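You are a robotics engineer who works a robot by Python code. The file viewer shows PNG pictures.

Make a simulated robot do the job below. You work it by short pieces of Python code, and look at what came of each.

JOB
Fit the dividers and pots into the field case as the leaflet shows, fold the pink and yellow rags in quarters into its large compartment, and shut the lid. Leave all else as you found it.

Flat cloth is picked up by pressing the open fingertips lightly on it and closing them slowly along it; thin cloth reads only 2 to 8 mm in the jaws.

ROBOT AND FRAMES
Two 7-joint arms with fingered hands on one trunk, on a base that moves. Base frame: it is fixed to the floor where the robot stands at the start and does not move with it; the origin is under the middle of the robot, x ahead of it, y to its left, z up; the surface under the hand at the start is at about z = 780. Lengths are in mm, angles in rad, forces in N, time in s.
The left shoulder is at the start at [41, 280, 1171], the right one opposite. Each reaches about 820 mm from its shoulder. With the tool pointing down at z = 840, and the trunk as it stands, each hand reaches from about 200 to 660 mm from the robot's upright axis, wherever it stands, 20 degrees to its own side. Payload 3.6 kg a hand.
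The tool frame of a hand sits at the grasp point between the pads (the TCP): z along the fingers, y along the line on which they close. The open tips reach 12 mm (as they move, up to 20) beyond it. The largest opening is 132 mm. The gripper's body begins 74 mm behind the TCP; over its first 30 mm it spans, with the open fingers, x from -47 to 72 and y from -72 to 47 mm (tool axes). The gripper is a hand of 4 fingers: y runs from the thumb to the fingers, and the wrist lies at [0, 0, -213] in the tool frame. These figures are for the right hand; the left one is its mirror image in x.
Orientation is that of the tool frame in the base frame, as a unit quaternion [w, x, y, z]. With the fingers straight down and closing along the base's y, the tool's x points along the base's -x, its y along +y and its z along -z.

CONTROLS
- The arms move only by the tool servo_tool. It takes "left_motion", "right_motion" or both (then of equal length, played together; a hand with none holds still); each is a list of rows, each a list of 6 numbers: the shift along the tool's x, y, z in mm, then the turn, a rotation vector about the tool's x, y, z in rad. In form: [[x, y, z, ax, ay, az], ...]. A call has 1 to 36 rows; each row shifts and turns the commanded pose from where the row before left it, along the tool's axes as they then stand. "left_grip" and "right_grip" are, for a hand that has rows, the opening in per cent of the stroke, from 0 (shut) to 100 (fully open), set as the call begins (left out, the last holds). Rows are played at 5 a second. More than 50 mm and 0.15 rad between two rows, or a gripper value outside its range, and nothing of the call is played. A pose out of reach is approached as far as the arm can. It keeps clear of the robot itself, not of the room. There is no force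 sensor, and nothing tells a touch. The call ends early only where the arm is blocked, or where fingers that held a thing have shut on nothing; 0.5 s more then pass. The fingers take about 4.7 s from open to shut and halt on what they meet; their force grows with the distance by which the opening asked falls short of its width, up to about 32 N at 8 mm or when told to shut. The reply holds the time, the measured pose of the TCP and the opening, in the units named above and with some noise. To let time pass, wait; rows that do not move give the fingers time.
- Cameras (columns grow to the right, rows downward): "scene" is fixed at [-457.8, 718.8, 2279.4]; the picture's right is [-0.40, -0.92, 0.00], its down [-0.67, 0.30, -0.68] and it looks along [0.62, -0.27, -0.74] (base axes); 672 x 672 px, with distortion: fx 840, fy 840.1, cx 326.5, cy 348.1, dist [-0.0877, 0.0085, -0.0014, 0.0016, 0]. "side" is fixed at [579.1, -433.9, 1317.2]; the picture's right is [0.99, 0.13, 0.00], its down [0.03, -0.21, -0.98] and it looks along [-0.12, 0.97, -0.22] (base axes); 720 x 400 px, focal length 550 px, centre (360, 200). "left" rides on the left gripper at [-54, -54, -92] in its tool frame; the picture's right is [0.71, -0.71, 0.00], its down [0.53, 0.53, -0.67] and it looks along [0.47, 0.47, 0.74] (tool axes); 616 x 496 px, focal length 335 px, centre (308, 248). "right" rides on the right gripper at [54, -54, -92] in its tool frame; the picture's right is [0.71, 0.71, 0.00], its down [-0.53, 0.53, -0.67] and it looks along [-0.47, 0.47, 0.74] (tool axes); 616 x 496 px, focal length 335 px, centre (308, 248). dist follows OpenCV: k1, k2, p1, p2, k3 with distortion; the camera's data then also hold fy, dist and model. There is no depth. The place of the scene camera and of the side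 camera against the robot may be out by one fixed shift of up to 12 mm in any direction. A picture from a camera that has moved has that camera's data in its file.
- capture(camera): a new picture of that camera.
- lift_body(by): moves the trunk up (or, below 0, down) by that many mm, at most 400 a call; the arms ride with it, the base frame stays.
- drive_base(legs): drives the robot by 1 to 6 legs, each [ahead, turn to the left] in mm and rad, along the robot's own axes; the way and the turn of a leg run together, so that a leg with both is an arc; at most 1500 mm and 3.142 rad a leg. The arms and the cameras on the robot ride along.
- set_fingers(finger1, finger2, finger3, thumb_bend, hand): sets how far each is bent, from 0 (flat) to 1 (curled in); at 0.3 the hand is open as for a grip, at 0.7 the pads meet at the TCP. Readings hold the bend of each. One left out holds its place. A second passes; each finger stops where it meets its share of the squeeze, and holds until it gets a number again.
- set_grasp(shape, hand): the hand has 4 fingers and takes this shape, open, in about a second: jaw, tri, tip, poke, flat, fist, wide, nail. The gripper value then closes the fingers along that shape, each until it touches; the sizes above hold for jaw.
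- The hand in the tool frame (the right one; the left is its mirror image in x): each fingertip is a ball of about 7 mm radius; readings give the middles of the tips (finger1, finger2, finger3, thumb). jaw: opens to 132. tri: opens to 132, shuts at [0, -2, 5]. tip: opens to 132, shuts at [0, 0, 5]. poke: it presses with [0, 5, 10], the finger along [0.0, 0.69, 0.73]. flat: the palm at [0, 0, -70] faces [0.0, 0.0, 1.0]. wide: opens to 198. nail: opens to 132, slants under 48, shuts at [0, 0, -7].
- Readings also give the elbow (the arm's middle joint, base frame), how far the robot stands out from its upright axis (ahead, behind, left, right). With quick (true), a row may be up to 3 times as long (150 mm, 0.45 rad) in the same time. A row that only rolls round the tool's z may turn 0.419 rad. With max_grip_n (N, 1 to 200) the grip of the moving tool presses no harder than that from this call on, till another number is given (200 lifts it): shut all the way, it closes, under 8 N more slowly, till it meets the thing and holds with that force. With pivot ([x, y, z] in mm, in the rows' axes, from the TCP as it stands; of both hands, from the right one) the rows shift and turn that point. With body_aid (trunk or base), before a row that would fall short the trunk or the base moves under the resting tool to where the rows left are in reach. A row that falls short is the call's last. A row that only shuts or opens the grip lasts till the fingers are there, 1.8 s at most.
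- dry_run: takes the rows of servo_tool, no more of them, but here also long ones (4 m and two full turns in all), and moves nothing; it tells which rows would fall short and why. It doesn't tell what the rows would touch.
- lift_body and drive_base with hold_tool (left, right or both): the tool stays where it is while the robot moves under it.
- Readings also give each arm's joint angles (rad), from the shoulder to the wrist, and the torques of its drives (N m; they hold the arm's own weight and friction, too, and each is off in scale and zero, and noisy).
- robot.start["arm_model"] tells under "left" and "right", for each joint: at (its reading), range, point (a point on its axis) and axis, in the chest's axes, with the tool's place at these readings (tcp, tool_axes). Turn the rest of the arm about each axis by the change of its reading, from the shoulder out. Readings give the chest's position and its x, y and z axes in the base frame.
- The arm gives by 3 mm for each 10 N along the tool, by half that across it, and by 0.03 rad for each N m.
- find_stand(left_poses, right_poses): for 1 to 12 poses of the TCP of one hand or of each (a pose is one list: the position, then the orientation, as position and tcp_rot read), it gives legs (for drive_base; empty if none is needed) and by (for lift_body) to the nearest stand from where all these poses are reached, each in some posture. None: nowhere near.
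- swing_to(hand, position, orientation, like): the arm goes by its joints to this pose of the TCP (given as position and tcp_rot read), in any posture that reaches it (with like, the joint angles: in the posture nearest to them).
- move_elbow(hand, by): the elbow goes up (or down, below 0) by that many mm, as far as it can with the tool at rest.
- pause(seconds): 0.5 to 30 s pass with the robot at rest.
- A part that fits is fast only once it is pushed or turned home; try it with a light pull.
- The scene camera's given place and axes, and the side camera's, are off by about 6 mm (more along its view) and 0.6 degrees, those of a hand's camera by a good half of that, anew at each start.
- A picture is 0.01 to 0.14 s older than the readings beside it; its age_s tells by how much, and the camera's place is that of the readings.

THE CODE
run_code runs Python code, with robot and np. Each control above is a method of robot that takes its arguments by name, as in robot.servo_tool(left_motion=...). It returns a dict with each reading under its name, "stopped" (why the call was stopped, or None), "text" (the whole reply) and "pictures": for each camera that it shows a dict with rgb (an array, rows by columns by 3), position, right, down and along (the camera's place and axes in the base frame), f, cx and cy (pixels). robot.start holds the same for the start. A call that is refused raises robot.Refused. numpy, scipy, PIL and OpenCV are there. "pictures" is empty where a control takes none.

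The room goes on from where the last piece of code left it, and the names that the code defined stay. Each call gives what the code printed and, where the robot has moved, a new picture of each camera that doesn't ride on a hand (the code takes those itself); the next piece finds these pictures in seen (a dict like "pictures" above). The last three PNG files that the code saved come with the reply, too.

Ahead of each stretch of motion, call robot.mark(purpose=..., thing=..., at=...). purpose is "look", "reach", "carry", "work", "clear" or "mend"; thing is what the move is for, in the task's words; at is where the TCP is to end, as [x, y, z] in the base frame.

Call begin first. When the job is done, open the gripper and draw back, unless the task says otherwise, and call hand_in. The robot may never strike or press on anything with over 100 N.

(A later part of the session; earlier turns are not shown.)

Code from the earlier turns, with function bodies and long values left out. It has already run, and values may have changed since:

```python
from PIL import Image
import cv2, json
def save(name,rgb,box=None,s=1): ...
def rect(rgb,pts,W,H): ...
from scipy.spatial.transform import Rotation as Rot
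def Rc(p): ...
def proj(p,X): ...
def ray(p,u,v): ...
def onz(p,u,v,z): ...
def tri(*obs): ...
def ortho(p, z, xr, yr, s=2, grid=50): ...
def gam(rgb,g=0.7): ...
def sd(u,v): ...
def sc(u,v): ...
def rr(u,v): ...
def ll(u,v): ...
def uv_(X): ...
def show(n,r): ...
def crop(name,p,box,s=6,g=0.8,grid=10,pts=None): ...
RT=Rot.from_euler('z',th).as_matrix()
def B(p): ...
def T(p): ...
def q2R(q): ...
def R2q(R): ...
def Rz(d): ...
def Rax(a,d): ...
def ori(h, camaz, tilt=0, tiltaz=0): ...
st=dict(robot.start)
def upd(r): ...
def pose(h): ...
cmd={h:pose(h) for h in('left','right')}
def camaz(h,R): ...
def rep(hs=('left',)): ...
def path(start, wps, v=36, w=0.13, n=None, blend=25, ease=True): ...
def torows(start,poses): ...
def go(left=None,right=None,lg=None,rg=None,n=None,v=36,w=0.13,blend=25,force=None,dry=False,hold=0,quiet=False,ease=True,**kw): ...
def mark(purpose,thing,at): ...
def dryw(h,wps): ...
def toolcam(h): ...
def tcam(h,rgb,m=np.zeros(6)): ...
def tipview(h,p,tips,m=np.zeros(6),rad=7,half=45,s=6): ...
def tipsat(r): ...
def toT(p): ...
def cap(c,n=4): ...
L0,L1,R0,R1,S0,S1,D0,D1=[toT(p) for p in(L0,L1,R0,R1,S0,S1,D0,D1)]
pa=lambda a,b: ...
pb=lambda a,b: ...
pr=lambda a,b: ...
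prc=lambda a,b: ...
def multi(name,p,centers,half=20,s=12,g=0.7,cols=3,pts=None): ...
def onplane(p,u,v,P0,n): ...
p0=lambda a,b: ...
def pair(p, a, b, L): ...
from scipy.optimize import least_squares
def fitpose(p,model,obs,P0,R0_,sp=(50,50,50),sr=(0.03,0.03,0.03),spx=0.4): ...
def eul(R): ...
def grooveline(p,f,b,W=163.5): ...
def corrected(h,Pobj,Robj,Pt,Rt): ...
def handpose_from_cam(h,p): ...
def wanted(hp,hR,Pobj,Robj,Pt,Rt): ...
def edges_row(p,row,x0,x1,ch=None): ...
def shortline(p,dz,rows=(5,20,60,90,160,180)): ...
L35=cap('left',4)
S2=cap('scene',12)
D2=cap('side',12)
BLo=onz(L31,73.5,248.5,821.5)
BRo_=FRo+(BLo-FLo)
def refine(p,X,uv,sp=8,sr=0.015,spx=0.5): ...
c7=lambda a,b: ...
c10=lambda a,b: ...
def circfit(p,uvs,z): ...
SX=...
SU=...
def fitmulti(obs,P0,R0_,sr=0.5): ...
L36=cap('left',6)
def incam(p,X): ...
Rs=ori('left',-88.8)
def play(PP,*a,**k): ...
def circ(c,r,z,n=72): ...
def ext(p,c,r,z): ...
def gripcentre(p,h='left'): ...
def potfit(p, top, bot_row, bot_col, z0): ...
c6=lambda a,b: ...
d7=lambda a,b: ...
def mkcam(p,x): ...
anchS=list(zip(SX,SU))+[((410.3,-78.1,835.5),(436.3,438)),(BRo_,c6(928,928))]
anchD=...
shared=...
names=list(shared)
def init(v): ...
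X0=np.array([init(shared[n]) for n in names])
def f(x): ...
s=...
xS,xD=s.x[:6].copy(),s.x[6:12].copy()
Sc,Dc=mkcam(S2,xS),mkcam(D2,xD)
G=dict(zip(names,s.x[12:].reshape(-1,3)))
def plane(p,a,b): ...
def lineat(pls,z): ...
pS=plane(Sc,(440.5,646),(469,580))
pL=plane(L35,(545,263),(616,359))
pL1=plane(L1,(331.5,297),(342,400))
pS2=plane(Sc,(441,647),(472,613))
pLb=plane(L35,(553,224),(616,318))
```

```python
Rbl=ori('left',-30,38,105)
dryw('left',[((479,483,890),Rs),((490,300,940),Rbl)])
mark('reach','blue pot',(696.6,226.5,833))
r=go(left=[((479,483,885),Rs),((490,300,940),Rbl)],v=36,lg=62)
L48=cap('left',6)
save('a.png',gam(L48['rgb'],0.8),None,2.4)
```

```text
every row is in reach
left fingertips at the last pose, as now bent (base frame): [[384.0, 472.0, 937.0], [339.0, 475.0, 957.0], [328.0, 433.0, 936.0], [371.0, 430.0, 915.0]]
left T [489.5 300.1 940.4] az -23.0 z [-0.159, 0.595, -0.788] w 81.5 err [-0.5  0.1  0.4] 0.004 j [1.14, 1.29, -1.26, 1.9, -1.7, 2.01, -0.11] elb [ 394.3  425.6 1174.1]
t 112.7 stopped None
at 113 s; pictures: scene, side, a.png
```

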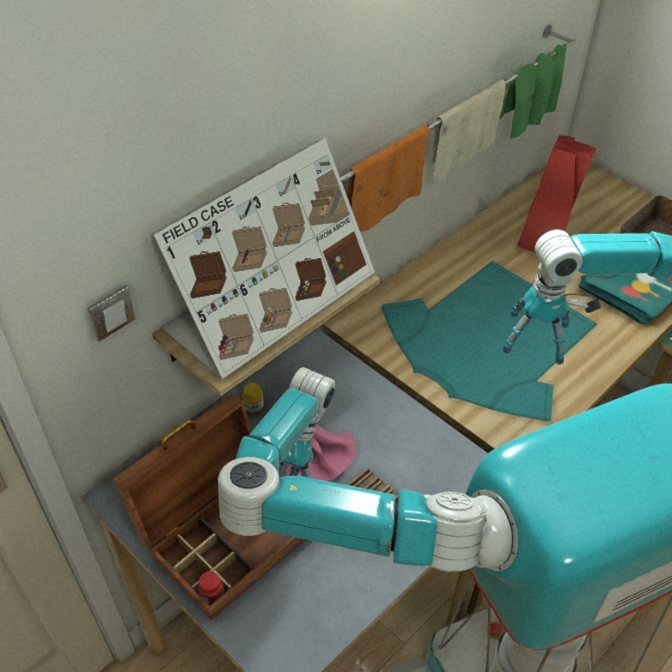

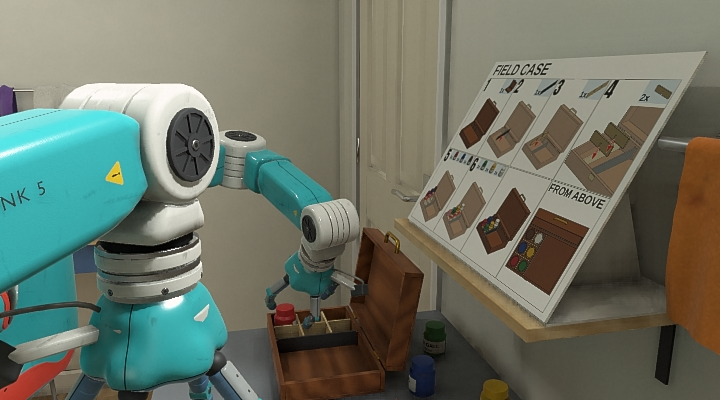

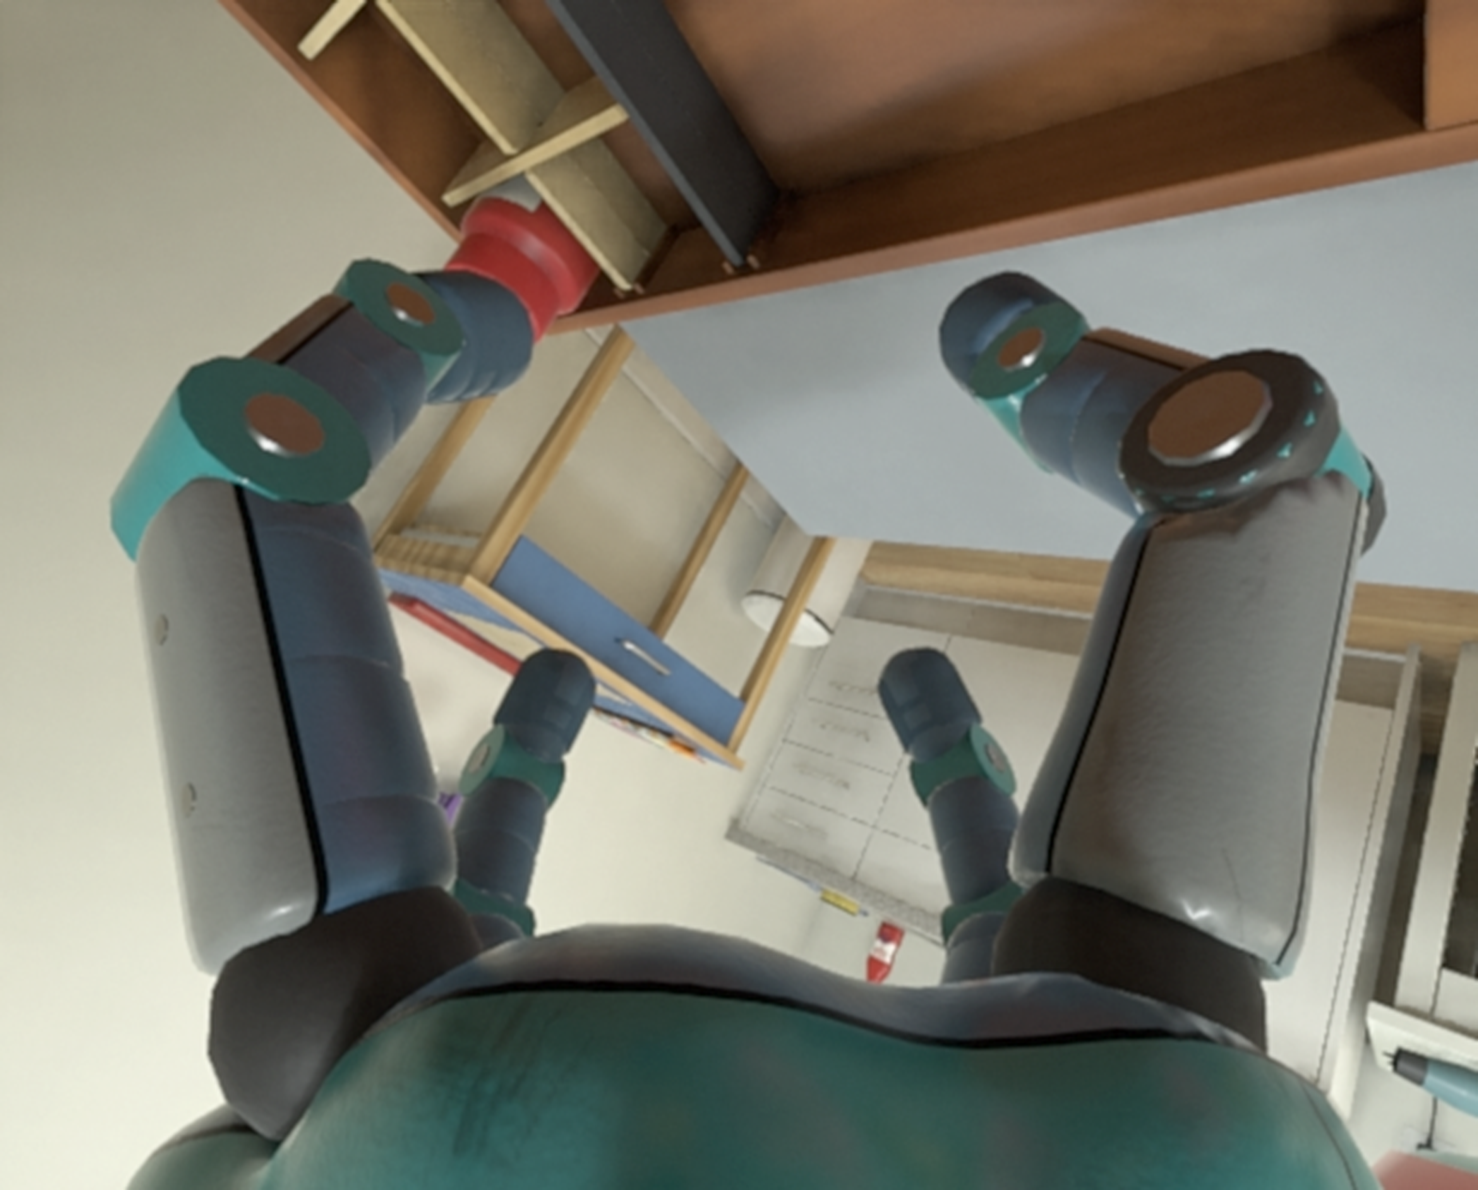

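```python
def look(p,az,el,fov=60,W=1200,H=800,g=0.8):
    a,e=np.radians([az,el]); al=np.array([np.cos(a)*np.cos(e),np.sin(a)*np.cos(e),np.sin(e)]); ri=np.array([np.sin(a),-np.cos(a),0]); dn=np.cross(al,ri)
    f=W/2/np.tan(np.radians(fov/2)); x,y=np.meshgrid((np.arange(W)+.5-W/2)/f,(np.arange(H)+.5-H/2)/f)
    X=p['position']+1000*(al+x[...,None]*ri+y[...,None]*dn); uv=proj(p,X).astype(np.float32)-0.5
    im=cv2.remap(gam(p['rgb'],g),uv[...,0],uv[...,1],cv2.INTER_CUBIC)
    return im,dict(rgb=im,position=p['position'],right=ri,down=dn,along=al,f=f,cx=W/2,cy=H/2)
im,V1=look(L48,135,-10,75,1500,700,1.0); save('a.png',im)
im,V2=look(L36,122,0,40,1000,800,1.0); save('b.png',im)
im,V3=look(L48,151,0,16,1000,600,1.0); save('c.png',im)
print(L48['position'],L36['position'])
```

```text
[568.3 218.1 979.9] [510.2 246.8 927.5]
at 113 s; pictures: a.png, b.png, c.png
```

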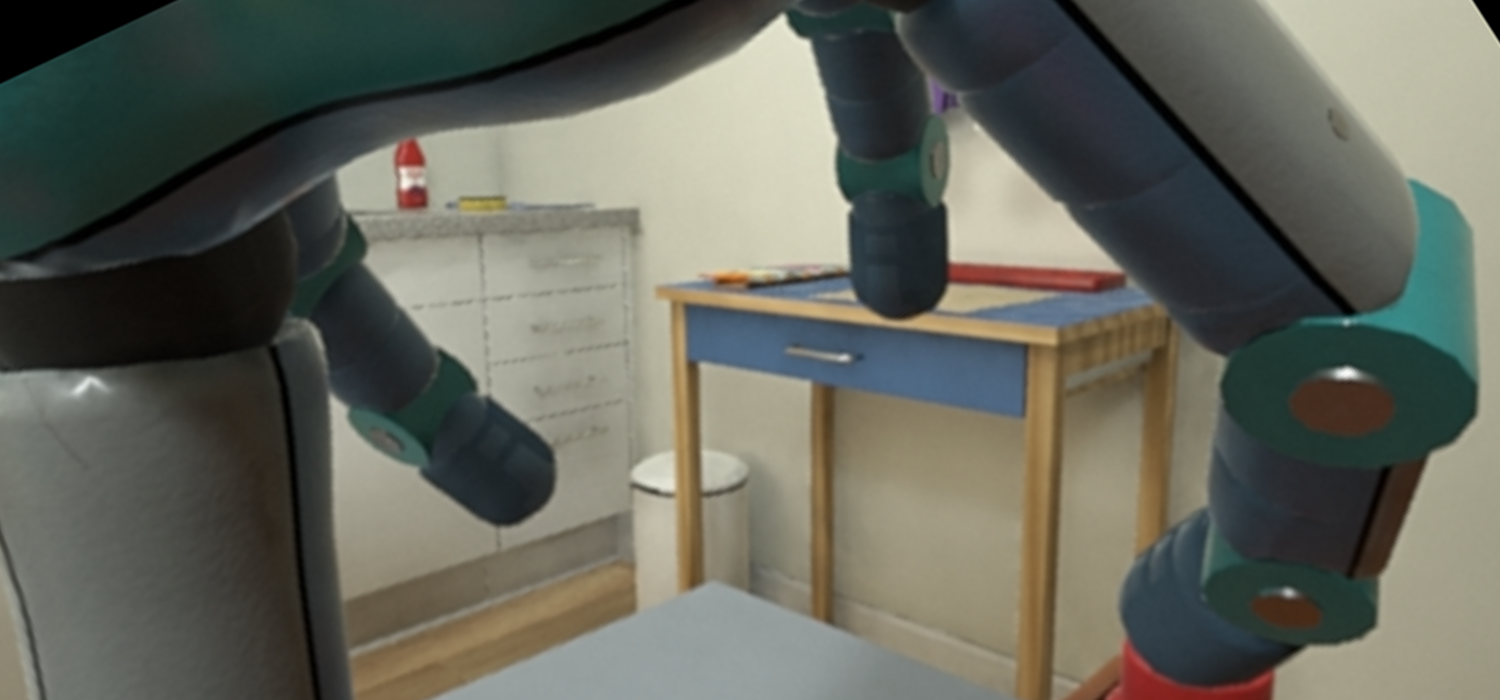

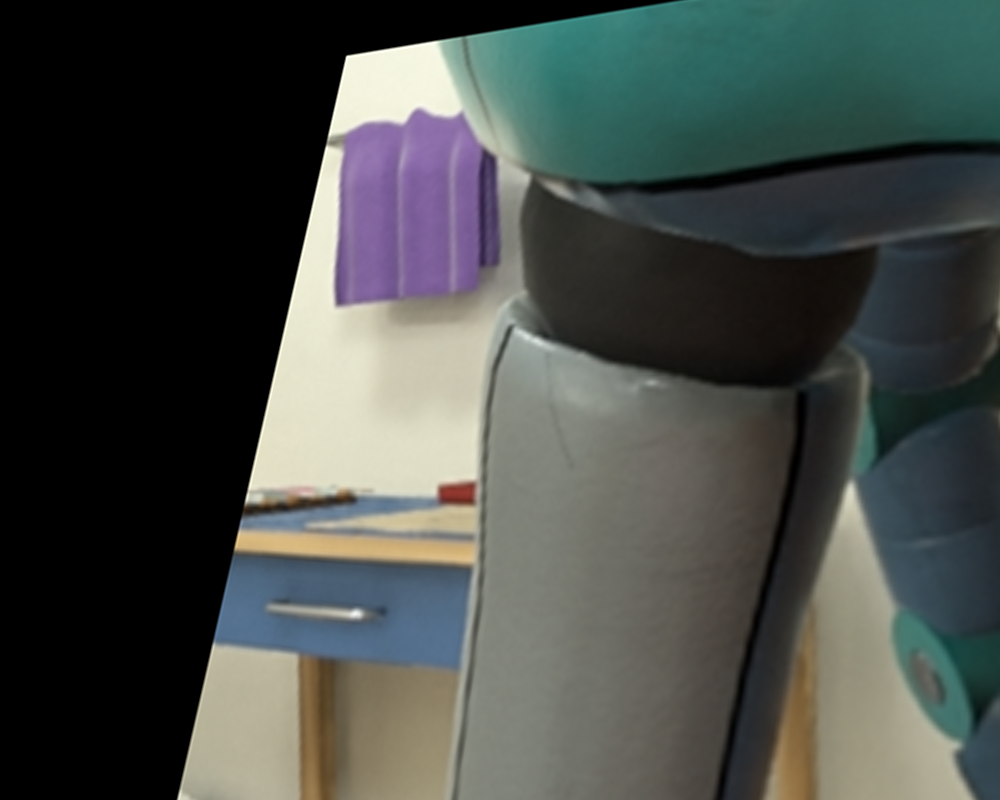

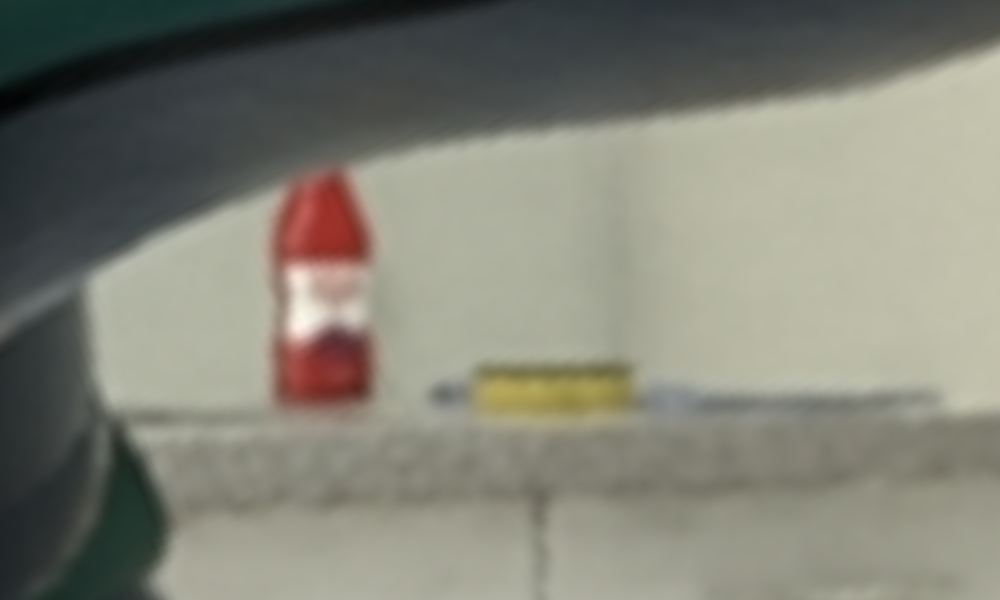

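```python
AM=robot.start['arm_model']
def chest():
    return T(st['chest position']),RT.T@np.array(st['chest axes']).T
def fk(h,q,ch=None):
    m=AM[h]; cp,cR=ch or chest(); R=np.eye(3); t=np.zeros(3); pts=[];axs=[]
    for i in range(7):
        a=np.array(m['axis'][i]);p=np.array(m['point'][i])
        pts.append(R@p+t); axs.append(R@a)
        Ri=Rot.from_rotvec(a/np.linalg.norm(a)*(q[i]-m['at'][i])).as_matrix()
        t=R@(p-Ri@p)+t; R=R@Ri
    tcp=R@np.array(m['tcp'])+t; Rt_=R@np.array(m['tool_axes']).T
    return cp+cR@tcp,cR@Rt_,cp+np.array(pts)@cR.T,np.array(axs)@cR.T
def ik(h,q,p,R,ch=None,it=30):
    q=np.array(q,float); lo,hi=np.array(AM[h]['range']).T
    for _ in range(it):
        tp,tR,P,A=fk(h,q,ch); e=np.r_[(p-tp)/300,Rot.from_matrix(R@tR.T).as_rotvec()]
        if np.linalg.norm(e)<1e-4: break
        J=np.vstack([np.cross(A,tp-P).T/300,A.T]); act=np.ones(7,bool)
        for k in range(3):
            Ja=J*act; dq=Ja.T@np.linalg.solve(Ja@Ja.T+1e-4*np.eye(6),e)
            bad=((q>=hi)&(dq>0))|((q<=lo)&(dq<0))
            if not bad.any(): break
            act&=~bad
        q=np.clip(q+dq*min(1,0.3/max(1e-9,np.abs(dq).max())),lo,hi)
    return q,np.linalg.norm(e)
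q=st['left_joint angles']; tp,tR,P,A=fk('left',q); print(tp,pose('left')[0],P[3],T(st['left_elbow']),Rot.from_matrix(tR@pose('left')[1].T).magnitude())
def boxd(X,c,R,hs):
    q=np.abs((X-c)@R)-hs; return np.linalg.norm(np.maximum(q,0),axis=-1)+np.minimum(q.max(-1),0)
Rl=Rz(1.0)@Rax([0,1,0],10)
OB={'lid':(np.array([661,377.5,908.5]),Rl,np.array([17.5,145.5,90])),'handle':(np.array([682,377.5,1010]),Rl,np.array([4,39,13])),
    'shelf':(np.array([762,66,1073]),Rz(1.0),np.array([100,222,7.])),'wall':(np.array([955,200,1000]),Rz(1.0),np.array([100,2000,1000.])),
    'table':(np.array([542,188,679]),Rz(1.0),np.array([312,350,100.])),'case':(np.array([535.5,375.3,800]),Rz(1.1),np.array([89,144.5,21.5])),
    'leaflet':(np.array([754,56,1215]),Rz(1.0)@Rax([0,1,0],30),np.array([3,211,152.]))}
def handspheres(h,rs=(30,30,30,30),cam=True):
    # tool-frame spheres; rs: tip radii of finger1, finger2, finger3, thumb
    s=-1 if h=='left' else 1; out=[]
    for d,r in zip([(s,0),(0,1),(-s,0),(0,-1)],rs):
        d=np.array([d[0],d[1],0.]); k=(r-7)/66
        ch=[(r,5,7),(r+9*(1-k),-10,8),(44+k*14,-33,10),(37,-72,11)]
        for (r0,z0,a0),(r1,z1,a1) in zip(ch[:-1],ch[1:]):
            for t in(0,.33,.66): out.append(np.r_[d*(r0+(r1-r0)*t)+[0,0,z0+(z1-z0)*t],a0+(a1-a0)*t])
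    for z,r in((-112,44),(-135,40),(-160,38),(-185,40),(-213,50)): out.append([0,0,z,r])
    for a in range(0,360,45): out.append([32*np.cos(np.radians(a)),32*np.sin(np.radians(a)),-90,15])
    if cam: out+= [[60*s,-60,-102,19],[42*s,-42,-104,9]]
    return np.array(out)
def clear(h,p,R,rs=(30,)*4,q=None,ch=None,obs=None):
    S=handspheres(h,rs); X=p+S[:,:3]@R.T; rad=S[:,3]; lab=['hand']*len(X)
    if q is not None:
        _,_,P,_=fk(h,q,ch); t=np.linspace(0,1,10)[:,None]
        X=np.vstack([X,P[5]+(P[3]-P[5])*t,P[3]+(P[1]-P[3])*t]); rad=np.r_[rad,np.linspace(38,50,10),np.full(10,55)]; lab+=['fore']*10+['upper']*10
    out={}
    for n,(c,Rb_,hs) in OB.items():
        if obs and n not in obs: continue
        d=boxd(X,c,Rb_,hs)-rad; i=np.argmin(d); out[n]=(round(float(d[i])),lab[i]+str(i))
    return out
def sim(h,wps,q=None,ch=None,start=None,rs=(30,)*4,every=1,v=36,blend=25,thr=60):
    q=np.array(q if q is not None else st[h+'_joint angles']); poses=path(start or cmd[h],wps,v=v,blend=blend)
    for i,(p,R) in enumerate(poses):
        q,e=ik(h,q,p,R,ch)
        if i%every==0 or i==len(poses)-1:
            c={k:x for k,x in clear(h,p,R,rs,q,ch).items() if x[0]<thr}
            print(i,p.round(),'elb',fk(h,q,ch)[2][3].round(),'q',np.round(q,2).tolist(),'e%.3f'%e,c)
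    return q
def turned(deg,fwd=0):
    cp,cR=chest(); o=T(np.r_[st['robot x, y, heading'][:2],0]); Rr=Rz(deg); cR2=Rr@cR
    return (o+Rr@(cp-o)+fwd*np.r_[cR2[:2,0],0],cR2),lambda P:(o+Rr@(P[0]-o)+fwd*np.r_[cR2[:2,0],0],Rr@P[1])
ch,tf=turned(-25)
def lean(tilt,az,cam=45): return ori('left',az+180+cam,tilt,az)
wp=[((680,110,895),lean(48,60)),((714,165,858),lean(44,98)),((696.6,226.5,833),lean(38,105))]
q=sim('left',wp,ch=ch,start=tf(cmd['left']),rs=(32,46,32,50))
```

```text
[488.3 300.2 941.8] [489.5 300.1 940.4] [ 394.5  425.3 1173.8] [ 394.3  425.6 1174.1] 0.0008761474073298967
0 [587.  71. 934.] elb [ 539.  219. 1171.] q [1.14, 1.28, -1.29, 1.86, -1.77, 2.0, -0.19] e0.000 {'shelf': (59, 'hand36')}
1 [617.  84. 921.] elb [ 538.  222. 1168.] q [1.12, 1.29, -1.33, 1.81, -1.89, 1.96, -0.34] e0.000 {'shelf': (43, 'hand40'), 'leaflet': (57, 'hand40')}
2 [646.  96. 909.] elb [ 538.  224. 1165.] q [1.11, 1.29, -1.38, 1.76, -2.0, 1.9, -0.47] e0.000 {'shelf': (29, 'hand40'), 'leaflet': (45, 'hand40')}
3 [673. 108. 897.] elb [ 537.  227. 1162.] q [1.1, 1.29, -1.43, 1.72, -2.11, 1.84, -0.59] e0.000 {'shelf': (22, 'hand40'), 'leaflet': (42, 'hand40')}
4 [686. 119. 889.] elb [ 537.  224. 1156.] q [1.08, 1.27, -1.42, 1.61, -2.08, 1.82, -0.59] e0.000 {'shelf': (3, 'hand40'), 'leaflet': (25, 'hand40')}
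5 [692. 129. 882.] elb [ 537.  220. 1150.] q [1.07, 1.25, -1.41, 1.5, -2.03, 1.82, -0.56] e0.000 {'shelf': (-9, 'hand40'), 'table': (56, 'hand27'), 'leaflet': (14, 'hand40')}
6 [698. 140. 875.] elb [ 538.  216. 1144.] q [1.05, 1.23, -1.39, 1.38, -1.98, 1.82, -0.55] e0.000 {'lid': (55, 'hand9'), 'shelf': (-15, 'fore53'), 'table': (50, 'hand27'), 'leaflet': (8, 'fore53')}
7 [705. 150. 868.] elb [ 538.  210. 1136.] q [1.04, 1.2, -1.38, 1.25, -1.93, 1.82, -0.54] e0.000 {'lid': (46, 'hand9'), 'shelf': (-22, 'fore54'), 'table': (43, 'hand27'), 'leaflet': (-1, 'fore54')}
8 [711. 160. 861.] elb [ 537.  203. 1128.] q [1.03, 1.17, -1.36, 1.11, -1.88, 1.81, -0.54] e0.000 {'lid': (39, 'hand9'), 'shelf': (-28, 'fore54'), 'wall': (59, 'hand49'), 'table': (37, 'hand27'), 'leaflet': (-6, 'fore54')}
9 [709. 181. 851.] elb [ 535.  215. 1126.] q [0.99, 1.2, -1.34, 1.07, -1.84, 1.78, -0.52] e0.000 {'lid': (23, 'hand9'), 'shelf': (-27, 'fore55'), 'wall': (50, 'hand49'), 'table': (28, 'hand27'), 'leaflet': (-6, 'fore55')}
10 [701. 211. 839.] elb [ 530.  244. 1129.] q [0.91, 1.28, -1.31, 1.13, -1.79, 1.71, -0.48] e0.000 {'lid': (7, 'hand15'), 'shelf': (-24, 'fore55'), 'wall': (53, 'hand49'), 'table': (18, 'hand27'), 'case': (44, 'hand18'), 'leaflet': (-3, 'fore55')}
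11 [697. 226. 833.] elb [ 527.  258. 1132.] q [0.87, 1.32, -1.3, 1.16, -1.76, 1.67, -0.47] e0.000 {'lid': (3, 'hand15'), 'shelf': (-22, 'fore55'), 'wall': (54, 'hand49'), 'table': (12, 'hand27'), 'case': (33, 'hand18'), 'leaflet': (-1, 'fore54')}
at 113 s; pictures: none, as the robot has not moved
```

```python
def lowered(ch,dz): return (ch[0]+[0,0,dz],ch[1])
for turn,dz in((-25,-110),(-15,-120)):
    ch,tf=turned(turn); ch2=lowered(ch,dz); s0=tf(cmd['left'])
    q=np.array(st['left_joint angles'])
    for k in np.linspace(0,1,8)[1:]: q,e=ik('left',q,*s0,lowered(ch,dz*k))
    print('--',turn,dz,q.round(2),e,s0[0])
    wp=[((680,110,890),lean(50,55)),((712,165,855),lean(45,92)),((696.6,226.5,833),lean(38,105))]
    q=sim('left',wp,q=q,ch=ch2,start=s0,rs=(32,46,32,50),thr=45)
```

```text
-- -25 -110 [ 1.7  1.4 -1.6  1.9 -1.4  2.  -0.2] 3.802291881834644e-06 [572.3  65.  940. ]
0 [586.  71. 933.] elb [ 525.  220. 1160.] q [1.65, 1.4, -1.64, 1.91, -1.51, 2.0, -0.25] e0.000 {}
1 [615.  83. 920.] elb [ 526.  224. 1154.] q [1.62, 1.41, -1.68, 1.89, -1.65, 1.97, -0.39] e0.000 {}
2 [643.  94. 907.] elb [ 527.  228. 1148.] q [1.59, 1.42, -1.72, 1.88, -1.79, 1.92, -0.52] e0.000 {'shelf': (41, 'hand40')}
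3 [670. 106. 894.] elb [ 527.  234. 1143.] q [1.56, 1.43, -1.76, 1.87, -1.93, 1.86, -0.64] e0.000 {'shelf': (37, 'hand40')}
4 [684. 117. 885.] elb [ 528.  233. 1138.] q [1.54, 1.42, -1.77, 1.8, -1.93, 1.83, -0.65] e0.000 {'shelf': (24, 'hand40')}
5 [690. 128. 879.] elb [ 530.  230. 1133.] q [1.51, 1.41, -1.77, 1.7, -1.88, 1.83, -0.62] e0.000 {'shelf': (8, 'hand40'), 'leaflet': (31, 'hand40')}
6 [697. 139. 872.] elb [ 532.  226. 1127.] q [1.49, 1.39, -1.76, 1.59, -1.82, 1.83, -0.6] e0.000 {'shelf': (1, 'hand40'), 'leaflet': (22, 'hand40')}
7 [703. 149. 865.] elb [ 534.  222. 1121.] q [1.46, 1.37, -1.76, 1.48, -1.76, 1.83, -0.58] e0.000 {'shelf': (-7, 'fore53'), 'table': (39, 'hand27'), 'leaflet': (16, 'fore54')}
8 [709. 160. 858.] elb [ 536.  218. 1114.] q [1.43, 1.35, -1.75, 1.36, -1.7, 1.83, -0.57] e0.000 {'lid': (41, 'hand9'), 'shelf': (-15, 'fore54'), 'table': (33, 'hand27'), 'leaflet': (8, 'fore54')}
9 [708. 181. 849.] elb [ 534.  230. 1111.] q [1.4, 1.38, -1.74, 1.31, -1.65, 1.81, -0.54] e0.000 {'lid': (24, 'hand9'), 'shelf': (-16, 'fore55'), 'table': (25, 'hand27'), 'leaflet': (5, 'fore54')}
10 [700. 211. 838.] elb [ 527.  255. 1112.] q [1.35, 1.47, -1.73, 1.32, -1.59, 1.76, -0.5] e0.000 {'lid': (7, 'hand15'), 'shelf': (-17, 'fore55'), 'table': (17, 'hand27'), 'case': (43, 'hand18'), 'leaflet': (5, 'fore54')}
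11 [697. 226. 833.] elb [ 523.  268. 1113.] q [1.33, 1.5, -1.72, 1.32, -1.56, 1.72, -0.48] e0.000 {'lid': (3, 'hand15'), 'shelf': (-17, 'fore55'), 'table': (12, 'hand27'), 'case': (33, 'hand18'), 'leaflet': (5, 'fore54')}
-- -15 -120 [ 1.7  1.4 -1.7  1.9 -1.4  2.  -0.2] 5.104944418050957e-06 [551.8 163.1 940. ]
0 [564. 158. 935.] elb [ 479.  297. 1160.] q [1.71, 1.37, -1.68, 1.88, -1.47, 2.0, -0.24] e0.000 {}
1 [587. 148. 926.] elb [ 486.  281. 1154.] q [1.7, 1.31, -1.69, 1.83, -1.57, 1.98, -0.36] e0.000 {}
2 [611. 138. 917.] elb [ 491.  266. 1149.] q [1.68, 1.26, -1.72, 1.78, -1.67, 1.95, -0.47] e0.000 {}
3 [635. 129. 908.] elb [ 495.  253. 1143.] q [1.67, 1.22, -1.74, 1.74, -1.77, 1.91, -0.58] e0.000 {'shelf': (40, 'hand40')}
4 [659. 119. 898.] elb [ 499.  242. 1137.] q [1.65, 1.17, -1.77, 1.69, -1.87, 1.86, -0.68] e0.000 {'shelf': (37, 'hand40')}
5 [678. 114. 890.] elb [ 501.  235. 1132.] q [1.64, 1.15, -1.79, 1.65, -1.94, 1.81, -0.76] e0.000 {'shelf': (36, 'hand40')}
6 [686. 121. 883.] elb [ 503.  227. 1124.] q [1.62, 1.12, -1.78, 1.54, -1.89, 1.82, -0.74] e0.000 {'shelf': (18, 'hand40'), 'leaflet': (40, 'hand40')}
7 [692. 131. 876.] elb [ 505.  222. 1117.] q [1.59, 1.1, -1.78, 1.43, -1.85, 1.83, -0.72] e0.000 {'shelf': (5, 'hand40'), 'leaflet': (28, 'hand40')}
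8 [698. 141. 870.] elb [ 507.  217. 1109.] q [1.56, 1.07, -1.77, 1.32, -1.8, 1.84, -0.7] e0.000 {'shelf': (1, 'hand40'), 'table': (44, 'hand27'), 'leaflet': (20, 'hand40')}
9 [704. 151. 864.] elb [ 508.  211. 1100.] q [1.54, 1.05, -1.76, 1.19, -1.76, 1.85, -0.7] e0.000 {'shelf': (-1, 'fore53'), 'table': (38, 'hand27'), 'leaflet': (21, 'hand40')}
10 [709. 162. 857.] elb [ 509.  204. 1090.] q [1.51, 1.02, -1.75, 1.05, -1.72, 1.86, -0.7] e0.000 {'lid': (39, 'hand9'), 'shelf': (-5, 'fore54'), 'table': (32, 'hand27'), 'leaflet': (18, 'fore54')}
11 [707. 184. 848.] elb [ 509.  218. 1085.] q [1.47, 1.06, -1.73, 1.02, -1.67, 1.85, -0.66] e0.000 {'lid': (23, 'hand9'), 'shelf': (-6, 'fore54'), 'table': (25, 'hand27'), 'leaflet': (16, 'fore54')}
12 [700. 212. 838.] elb [ 506.  246. 1085.] q [1.43, 1.14, -1.71, 1.06, -1.62, 1.82, -0.6] e0.000 {'lid': (7, 'hand15'), 'shelf': (-5, 'fore54'), 'table': (16, 'hand27'), 'case': (42, 'hand18'), 'leaflet': (16, 'fore54')}
13 [697. 226. 833.] elb [ 504.  260. 1085.] q [1.41, 1.18, -1.69, 1.07, -1.6, 1.8, -0.58] e0.000 {'lid': (3, 'hand15'), 'shelf': (-4, 'fore54'), 'table': (12, 'hand27'), 'case': (33, 'hand18'), 'leaflet': (16, 'fore54')}
at 113 s; pictures: none, as the robot has not moved
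```

```python
def swivel(h,q,dz,ch=None):
    q=np.array(q,float); p,R,P,_=fk(h,q,ch); zt=P[3][2]+dz; lo,hi=np.array(AM[h]['range']).T
    for _ in range(200):
        tp,tR,P,A=fk(h,q,ch); J=np.vstack([np.cross(A,tp-P).T/300,A.T]); nv_=np.linalg.svd(J)[2][-1]
        d=(fk(h,q+1e-3*nv_,ch)[2][3][2]-P[3][2])/1e-3
        if abs(zt-P[3][2])<1 or abs(d)<5: break
        qn=q+nv_*np.clip((zt-P[3][2])/d,-0.05,0.05)
        if (qn>hi+1e-3).any() or (qn<lo-1e-3).any(): break
        q,_=ik(h,qn,p,R,ch)
    return q
Pb=np.array([696.6,226.5,833])
for turn,dz in((-25,0),(-15,0),(-20,-60),(-10,-80)):
    ch,tf=turned(turn); ch2=lowered(ch,dz); q=np.array([0.87,1.32,-1.3,1.16,-1.76,1.67,-0.47]); q,e=ik('left',q,Pb,lean(38,105),ch2,100)
    print('--',turn,dz,e)
    for k in range(6):
        c=clear('left',Pb,lean(38,105),(32,46,32,50),q,ch2); print(fk('left',q,ch2)[2][3].round(),q.round(2).tolist(),c['shelf'],c['lid'],clear('left',Pb+[0,0,1000],lean(38,105),q=q,ch=ch2)['lid'])
        q=swivel('left',q,-30,ch2)
```

```text
-- -25 0 1.75026530341393e-05
[ 527.  258. 1132.] [0.87, 1.32, -1.3, 1.16, -1.76, 1.67, -0.47] (-22, 'fore55') (3, 'hand15') (45, 'fore55')
[ 518.  268. 1103.] [0.69, 1.26, -0.96, 1.15, -1.95, 1.79, -0.51] (-12, 'fore55') (3, 'hand15') (34, 'fore55')
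[ 509.  271. 1073.] [0.57, 1.18, -0.67, 1.14, -2.14, 1.91, -0.57] (-1, 'fore54') (3, 'hand15') (28, 'fore55')
[ 498.  267. 1043.] [0.48, 1.08, -0.41, 1.14, -2.36, 2.01, -0.66] (10, 'fore54') (3, 'hand15') (27, 'fore55')
[ 498.  267. 1043.] [0.48, 1.08, -0.41, 1.14, -2.36, 2.01, -0.66] (10, 'fore54') (3, 'hand15') (27, 'fore55')
[ 498.  267. 1043.] [0.48, 1.08, -0.41, 1.14, -2.36, 2.01, -0.66] (10, 'fore54') (3, 'hand15') (27, 'fore55')
-- -15 0 6.0500301375268207e-05
[ 500.  241. 1105.] [1.06, 0.99, -1.33, 0.85, -1.88, 1.74, -0.61] (-11, 'fore54') (3, 'hand15') (47, 'fore55')
[ 491.  245. 1075.] [0.92, 0.93, -0.95, 0.84, -2.18, 1.86, -0.67] (0, 'fore54') (3, 'hand15') (41, 'fore55')
[ 480.  238. 1045.] [0.82, 0.83, -0.58, 0.83, -2.52, 1.96, -0.78] (10, 'fore54') (3, 'hand15') (42, 'fore55')
[ 473.  229. 1028.] [0.78, 0.76, -0.36, 0.83, -2.76, 2.0, -0.87] (15, 'hand40') (3, 'hand15') (45, 'fore55')
[ 473.  229. 1028.] [0.78, 0.76, -0.36, 0.83, -2.76, 2.0, -0.87] (15, 'hand40') (3, 'hand15') (45, 'fore55')
[ 473.  229. 1028.] [0.78, 0.76, -0.36, 0.83, -2.76, 2.0, -0.87] (15, 'hand40') (3, 'hand15') (45, 'fore55')
-- -20 -60 8.953702893508758e-07
[ 515.  271. 1090.] [1.04, 1.26, -1.29, 1.14, -1.8, 1.82, -0.52] (-7, 'fore55') (3, 'hand15') (31, 'fore55')
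[ 509.  277. 1060.] [0.88, 1.21, -0.97, 1.14, -1.99, 1.94, -0.56] (4, 'fore54') (3, 'hand15') (24, 'fore55')
[ 506.  277. 1045.] [0.81, 1.18, -0.83, 1.14, -2.09, 2.0, -0.59] (9, 'fore54') (3, 'hand15') (22, 'fore55')
[ 506.  277. 1045.] [0.81, 1.18, -0.83, 1.14, -2.09, 2.0, -0.59] (9, 'fore54') (3, 'hand15') (22, 'fore55')
[ 506.  277. 1045.] [0.81, 1.18, -0.83, 1.14, -2.09, 2.0, -0.59] (9, 'fore54') (3, 'hand15') (22, 'fore55')
[ 506.  277. 1045.] [0.81, 1.18, -0.83, 1.14, -2.09, 2.0, -0.59] (9, 'fore54') (3, 'hand15') (22, 'fore55')
-- -10 -80 2.842256546599732e-06
[ 488.  247. 1061.] [1.23, 0.93, -1.32, 0.83, -1.91, 1.88, -0.68] (4, 'fore54') (3, 'hand15') (39, 'fore55')
[ 483.  248. 1031.] [1.11, 0.88, -0.96, 0.82, -2.22, 2.0, -0.75] (15, 'fore54') (3, 'hand15') (36, 'fore55')
[ 483.  248. 1031.] [1.11, 0.88, -0.96, 0.82, -2.22, 2.0, -0.75] (15, 'fore54') (3, 'hand15') (36, 'fore55')
[ 483.  248. 1031.] [1.11, 0.88, -0.96, 0.82, -2.22, 2.0, -0.75] (15, 'fore54') (3, 'hand15') (36, 'fore55')
[ 483.  248. 1031.] [1.11, 0.88, -0.96, 0.82, -2.22, 2.0, -0.75] (15, 'fore54') (3, 'hand15') (36, 'fore55')
[ 483.  248. 1031.] [1.11, 0.88, -0.96, 0.82, -2.22, 2.0, -0.75] (15, 'fore54') (3, 'hand15') (36, 'fore55')
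at 113 s; pictures: none, as the robot has not moved
```

```python
def fixcam(p,x): return mkcam(p,x)
def capS(n=6): return mkcam(cap('scene',n),xS)
def capD(n=6): return mkcam(cap('side',n),xD)
S5,D5=capS(),capD()
def overlay(p,box,s,h='left',rs=(47,)*4,name=None,g=0.8):
    im=crop(None,p,box,s,g); pp,R=pose(h); S=handspheres(h,rs); X=pp+S[:,:3]@R.T; rad=S[:,3]
    _,_,P,_=fk(h,st[h+'_joint angles']); t=np.linspace(0,1,6)[:,None]
    X=np.vstack([X,P[5]+(P[3]-P[5])*t]); rad=np.r_[rad,np.linspace(38,50,6)]
    for x,r_ in zip(X,rad):
        u,v=proj(p,x[None])[0]; d=(x-p['position'])@p['along']
        cv2.circle(im,(int((u-box[0])*s),int((v-box[1])*s)),int(r_*p['f']/d*s),(255,0,255),1)
    if name: Image.fromarray(im).save(name)
overlay(D5,(210,115,390,340),6,name='a.png'); overlay(S5,(205,355,350,545),7,name='b.png')
```

```text
at 113 s; pictures: a.png, b.png
```

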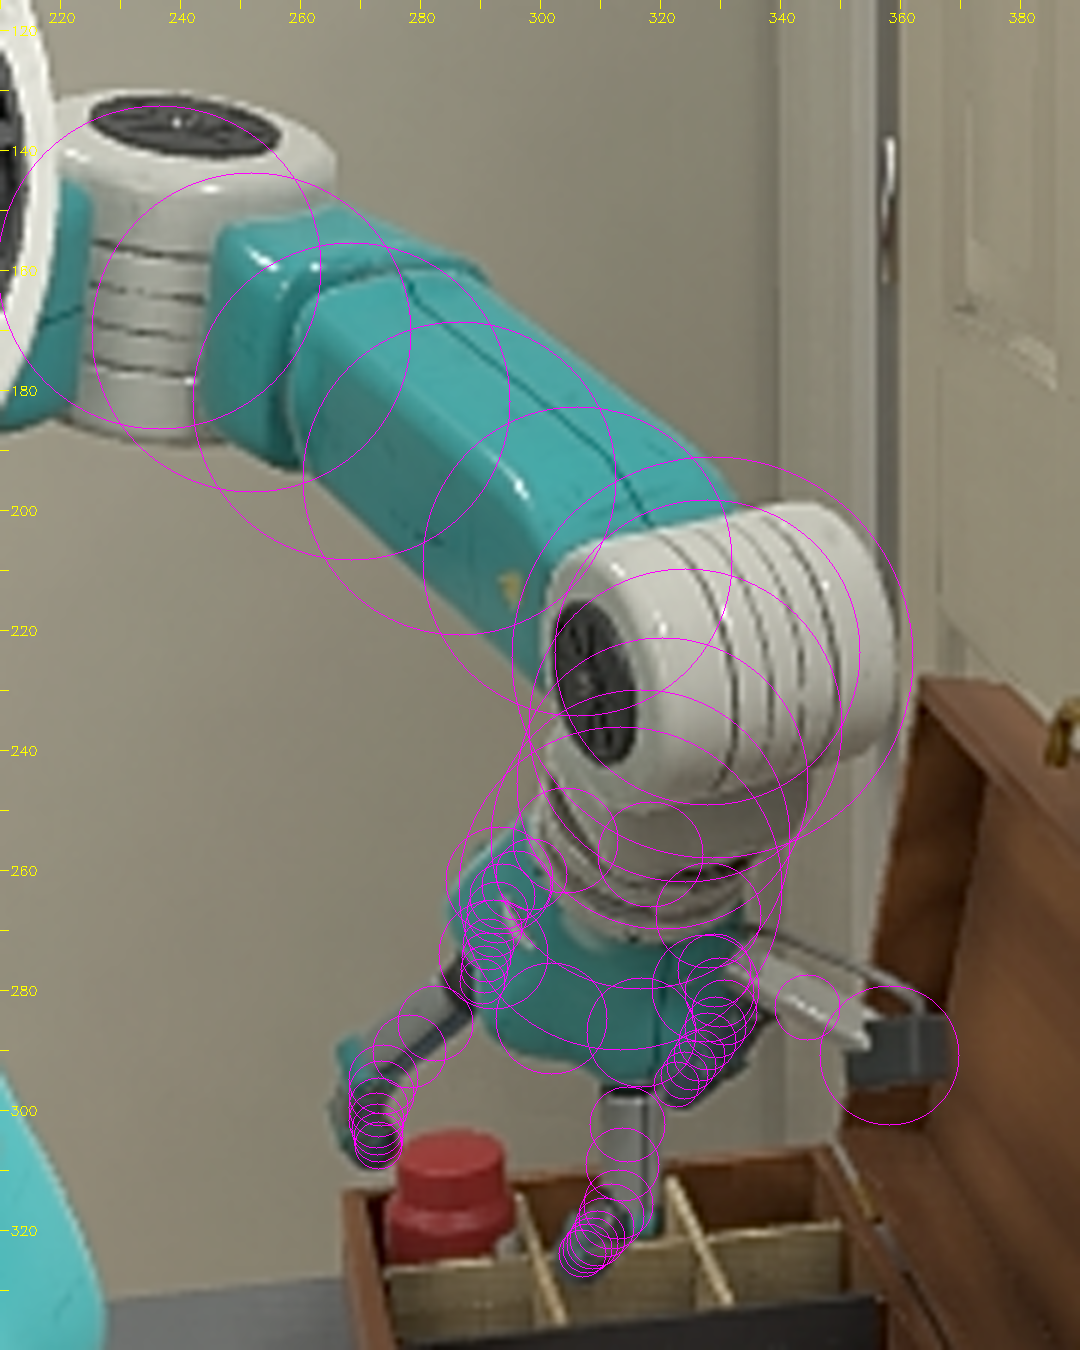

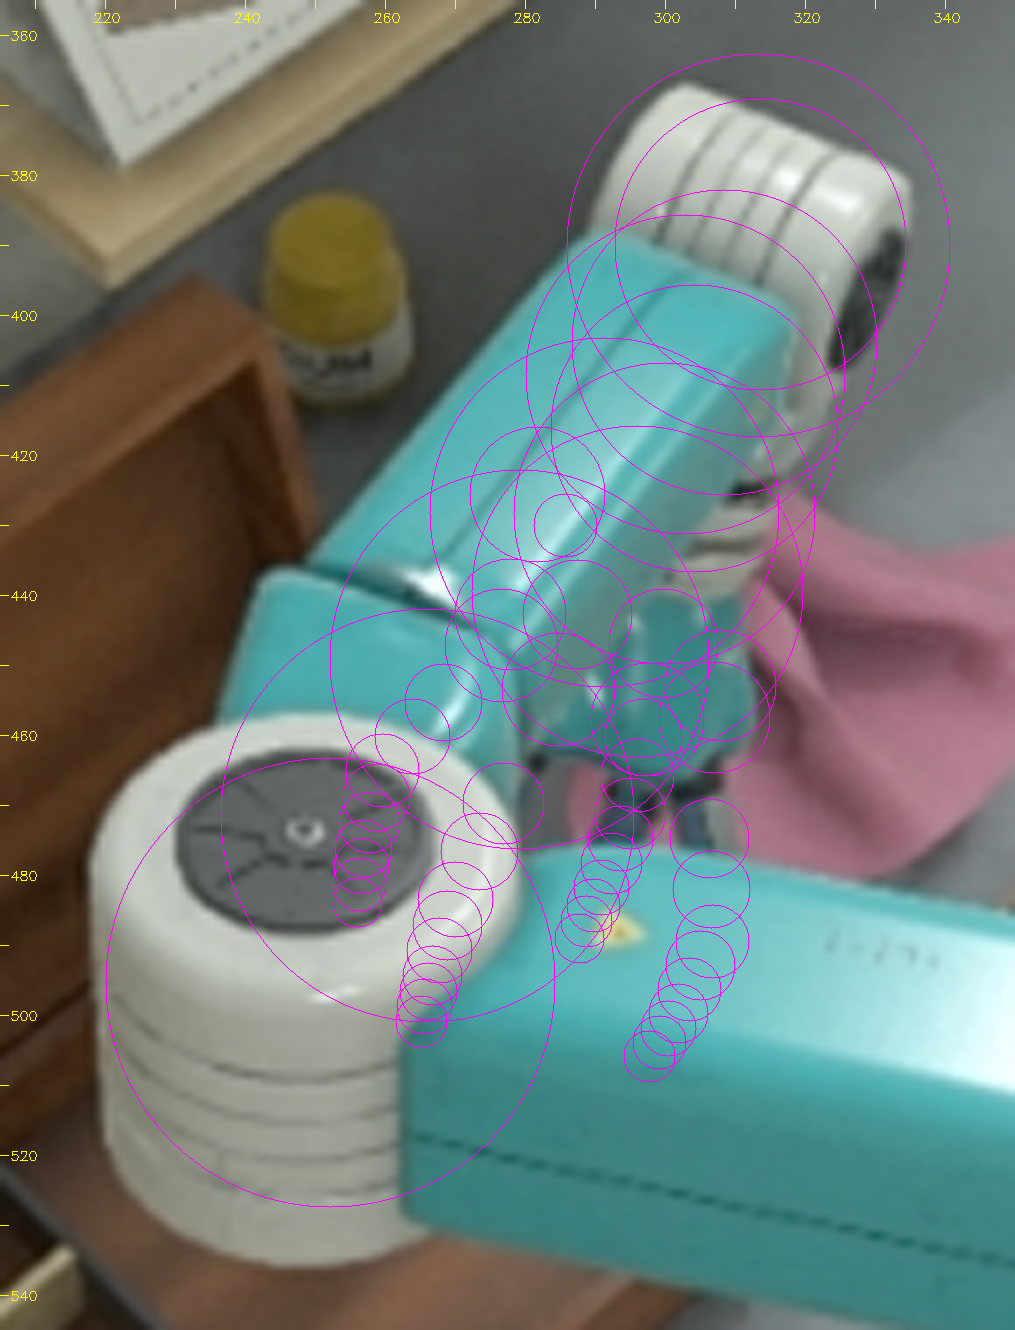

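```python
pS=capS(); pD=capD(); pL=cap('left'); pR=cap('right')
save('s.png',gam(pS['rgb'],0.8),None,2); save('d.png',gam(pD['rgb'],0.8),None,2); save('l.png',gam(pL['rgb'],0.8),None,2)
```

```text
at 113 s; pictures: s.png, d.png, l.png
```

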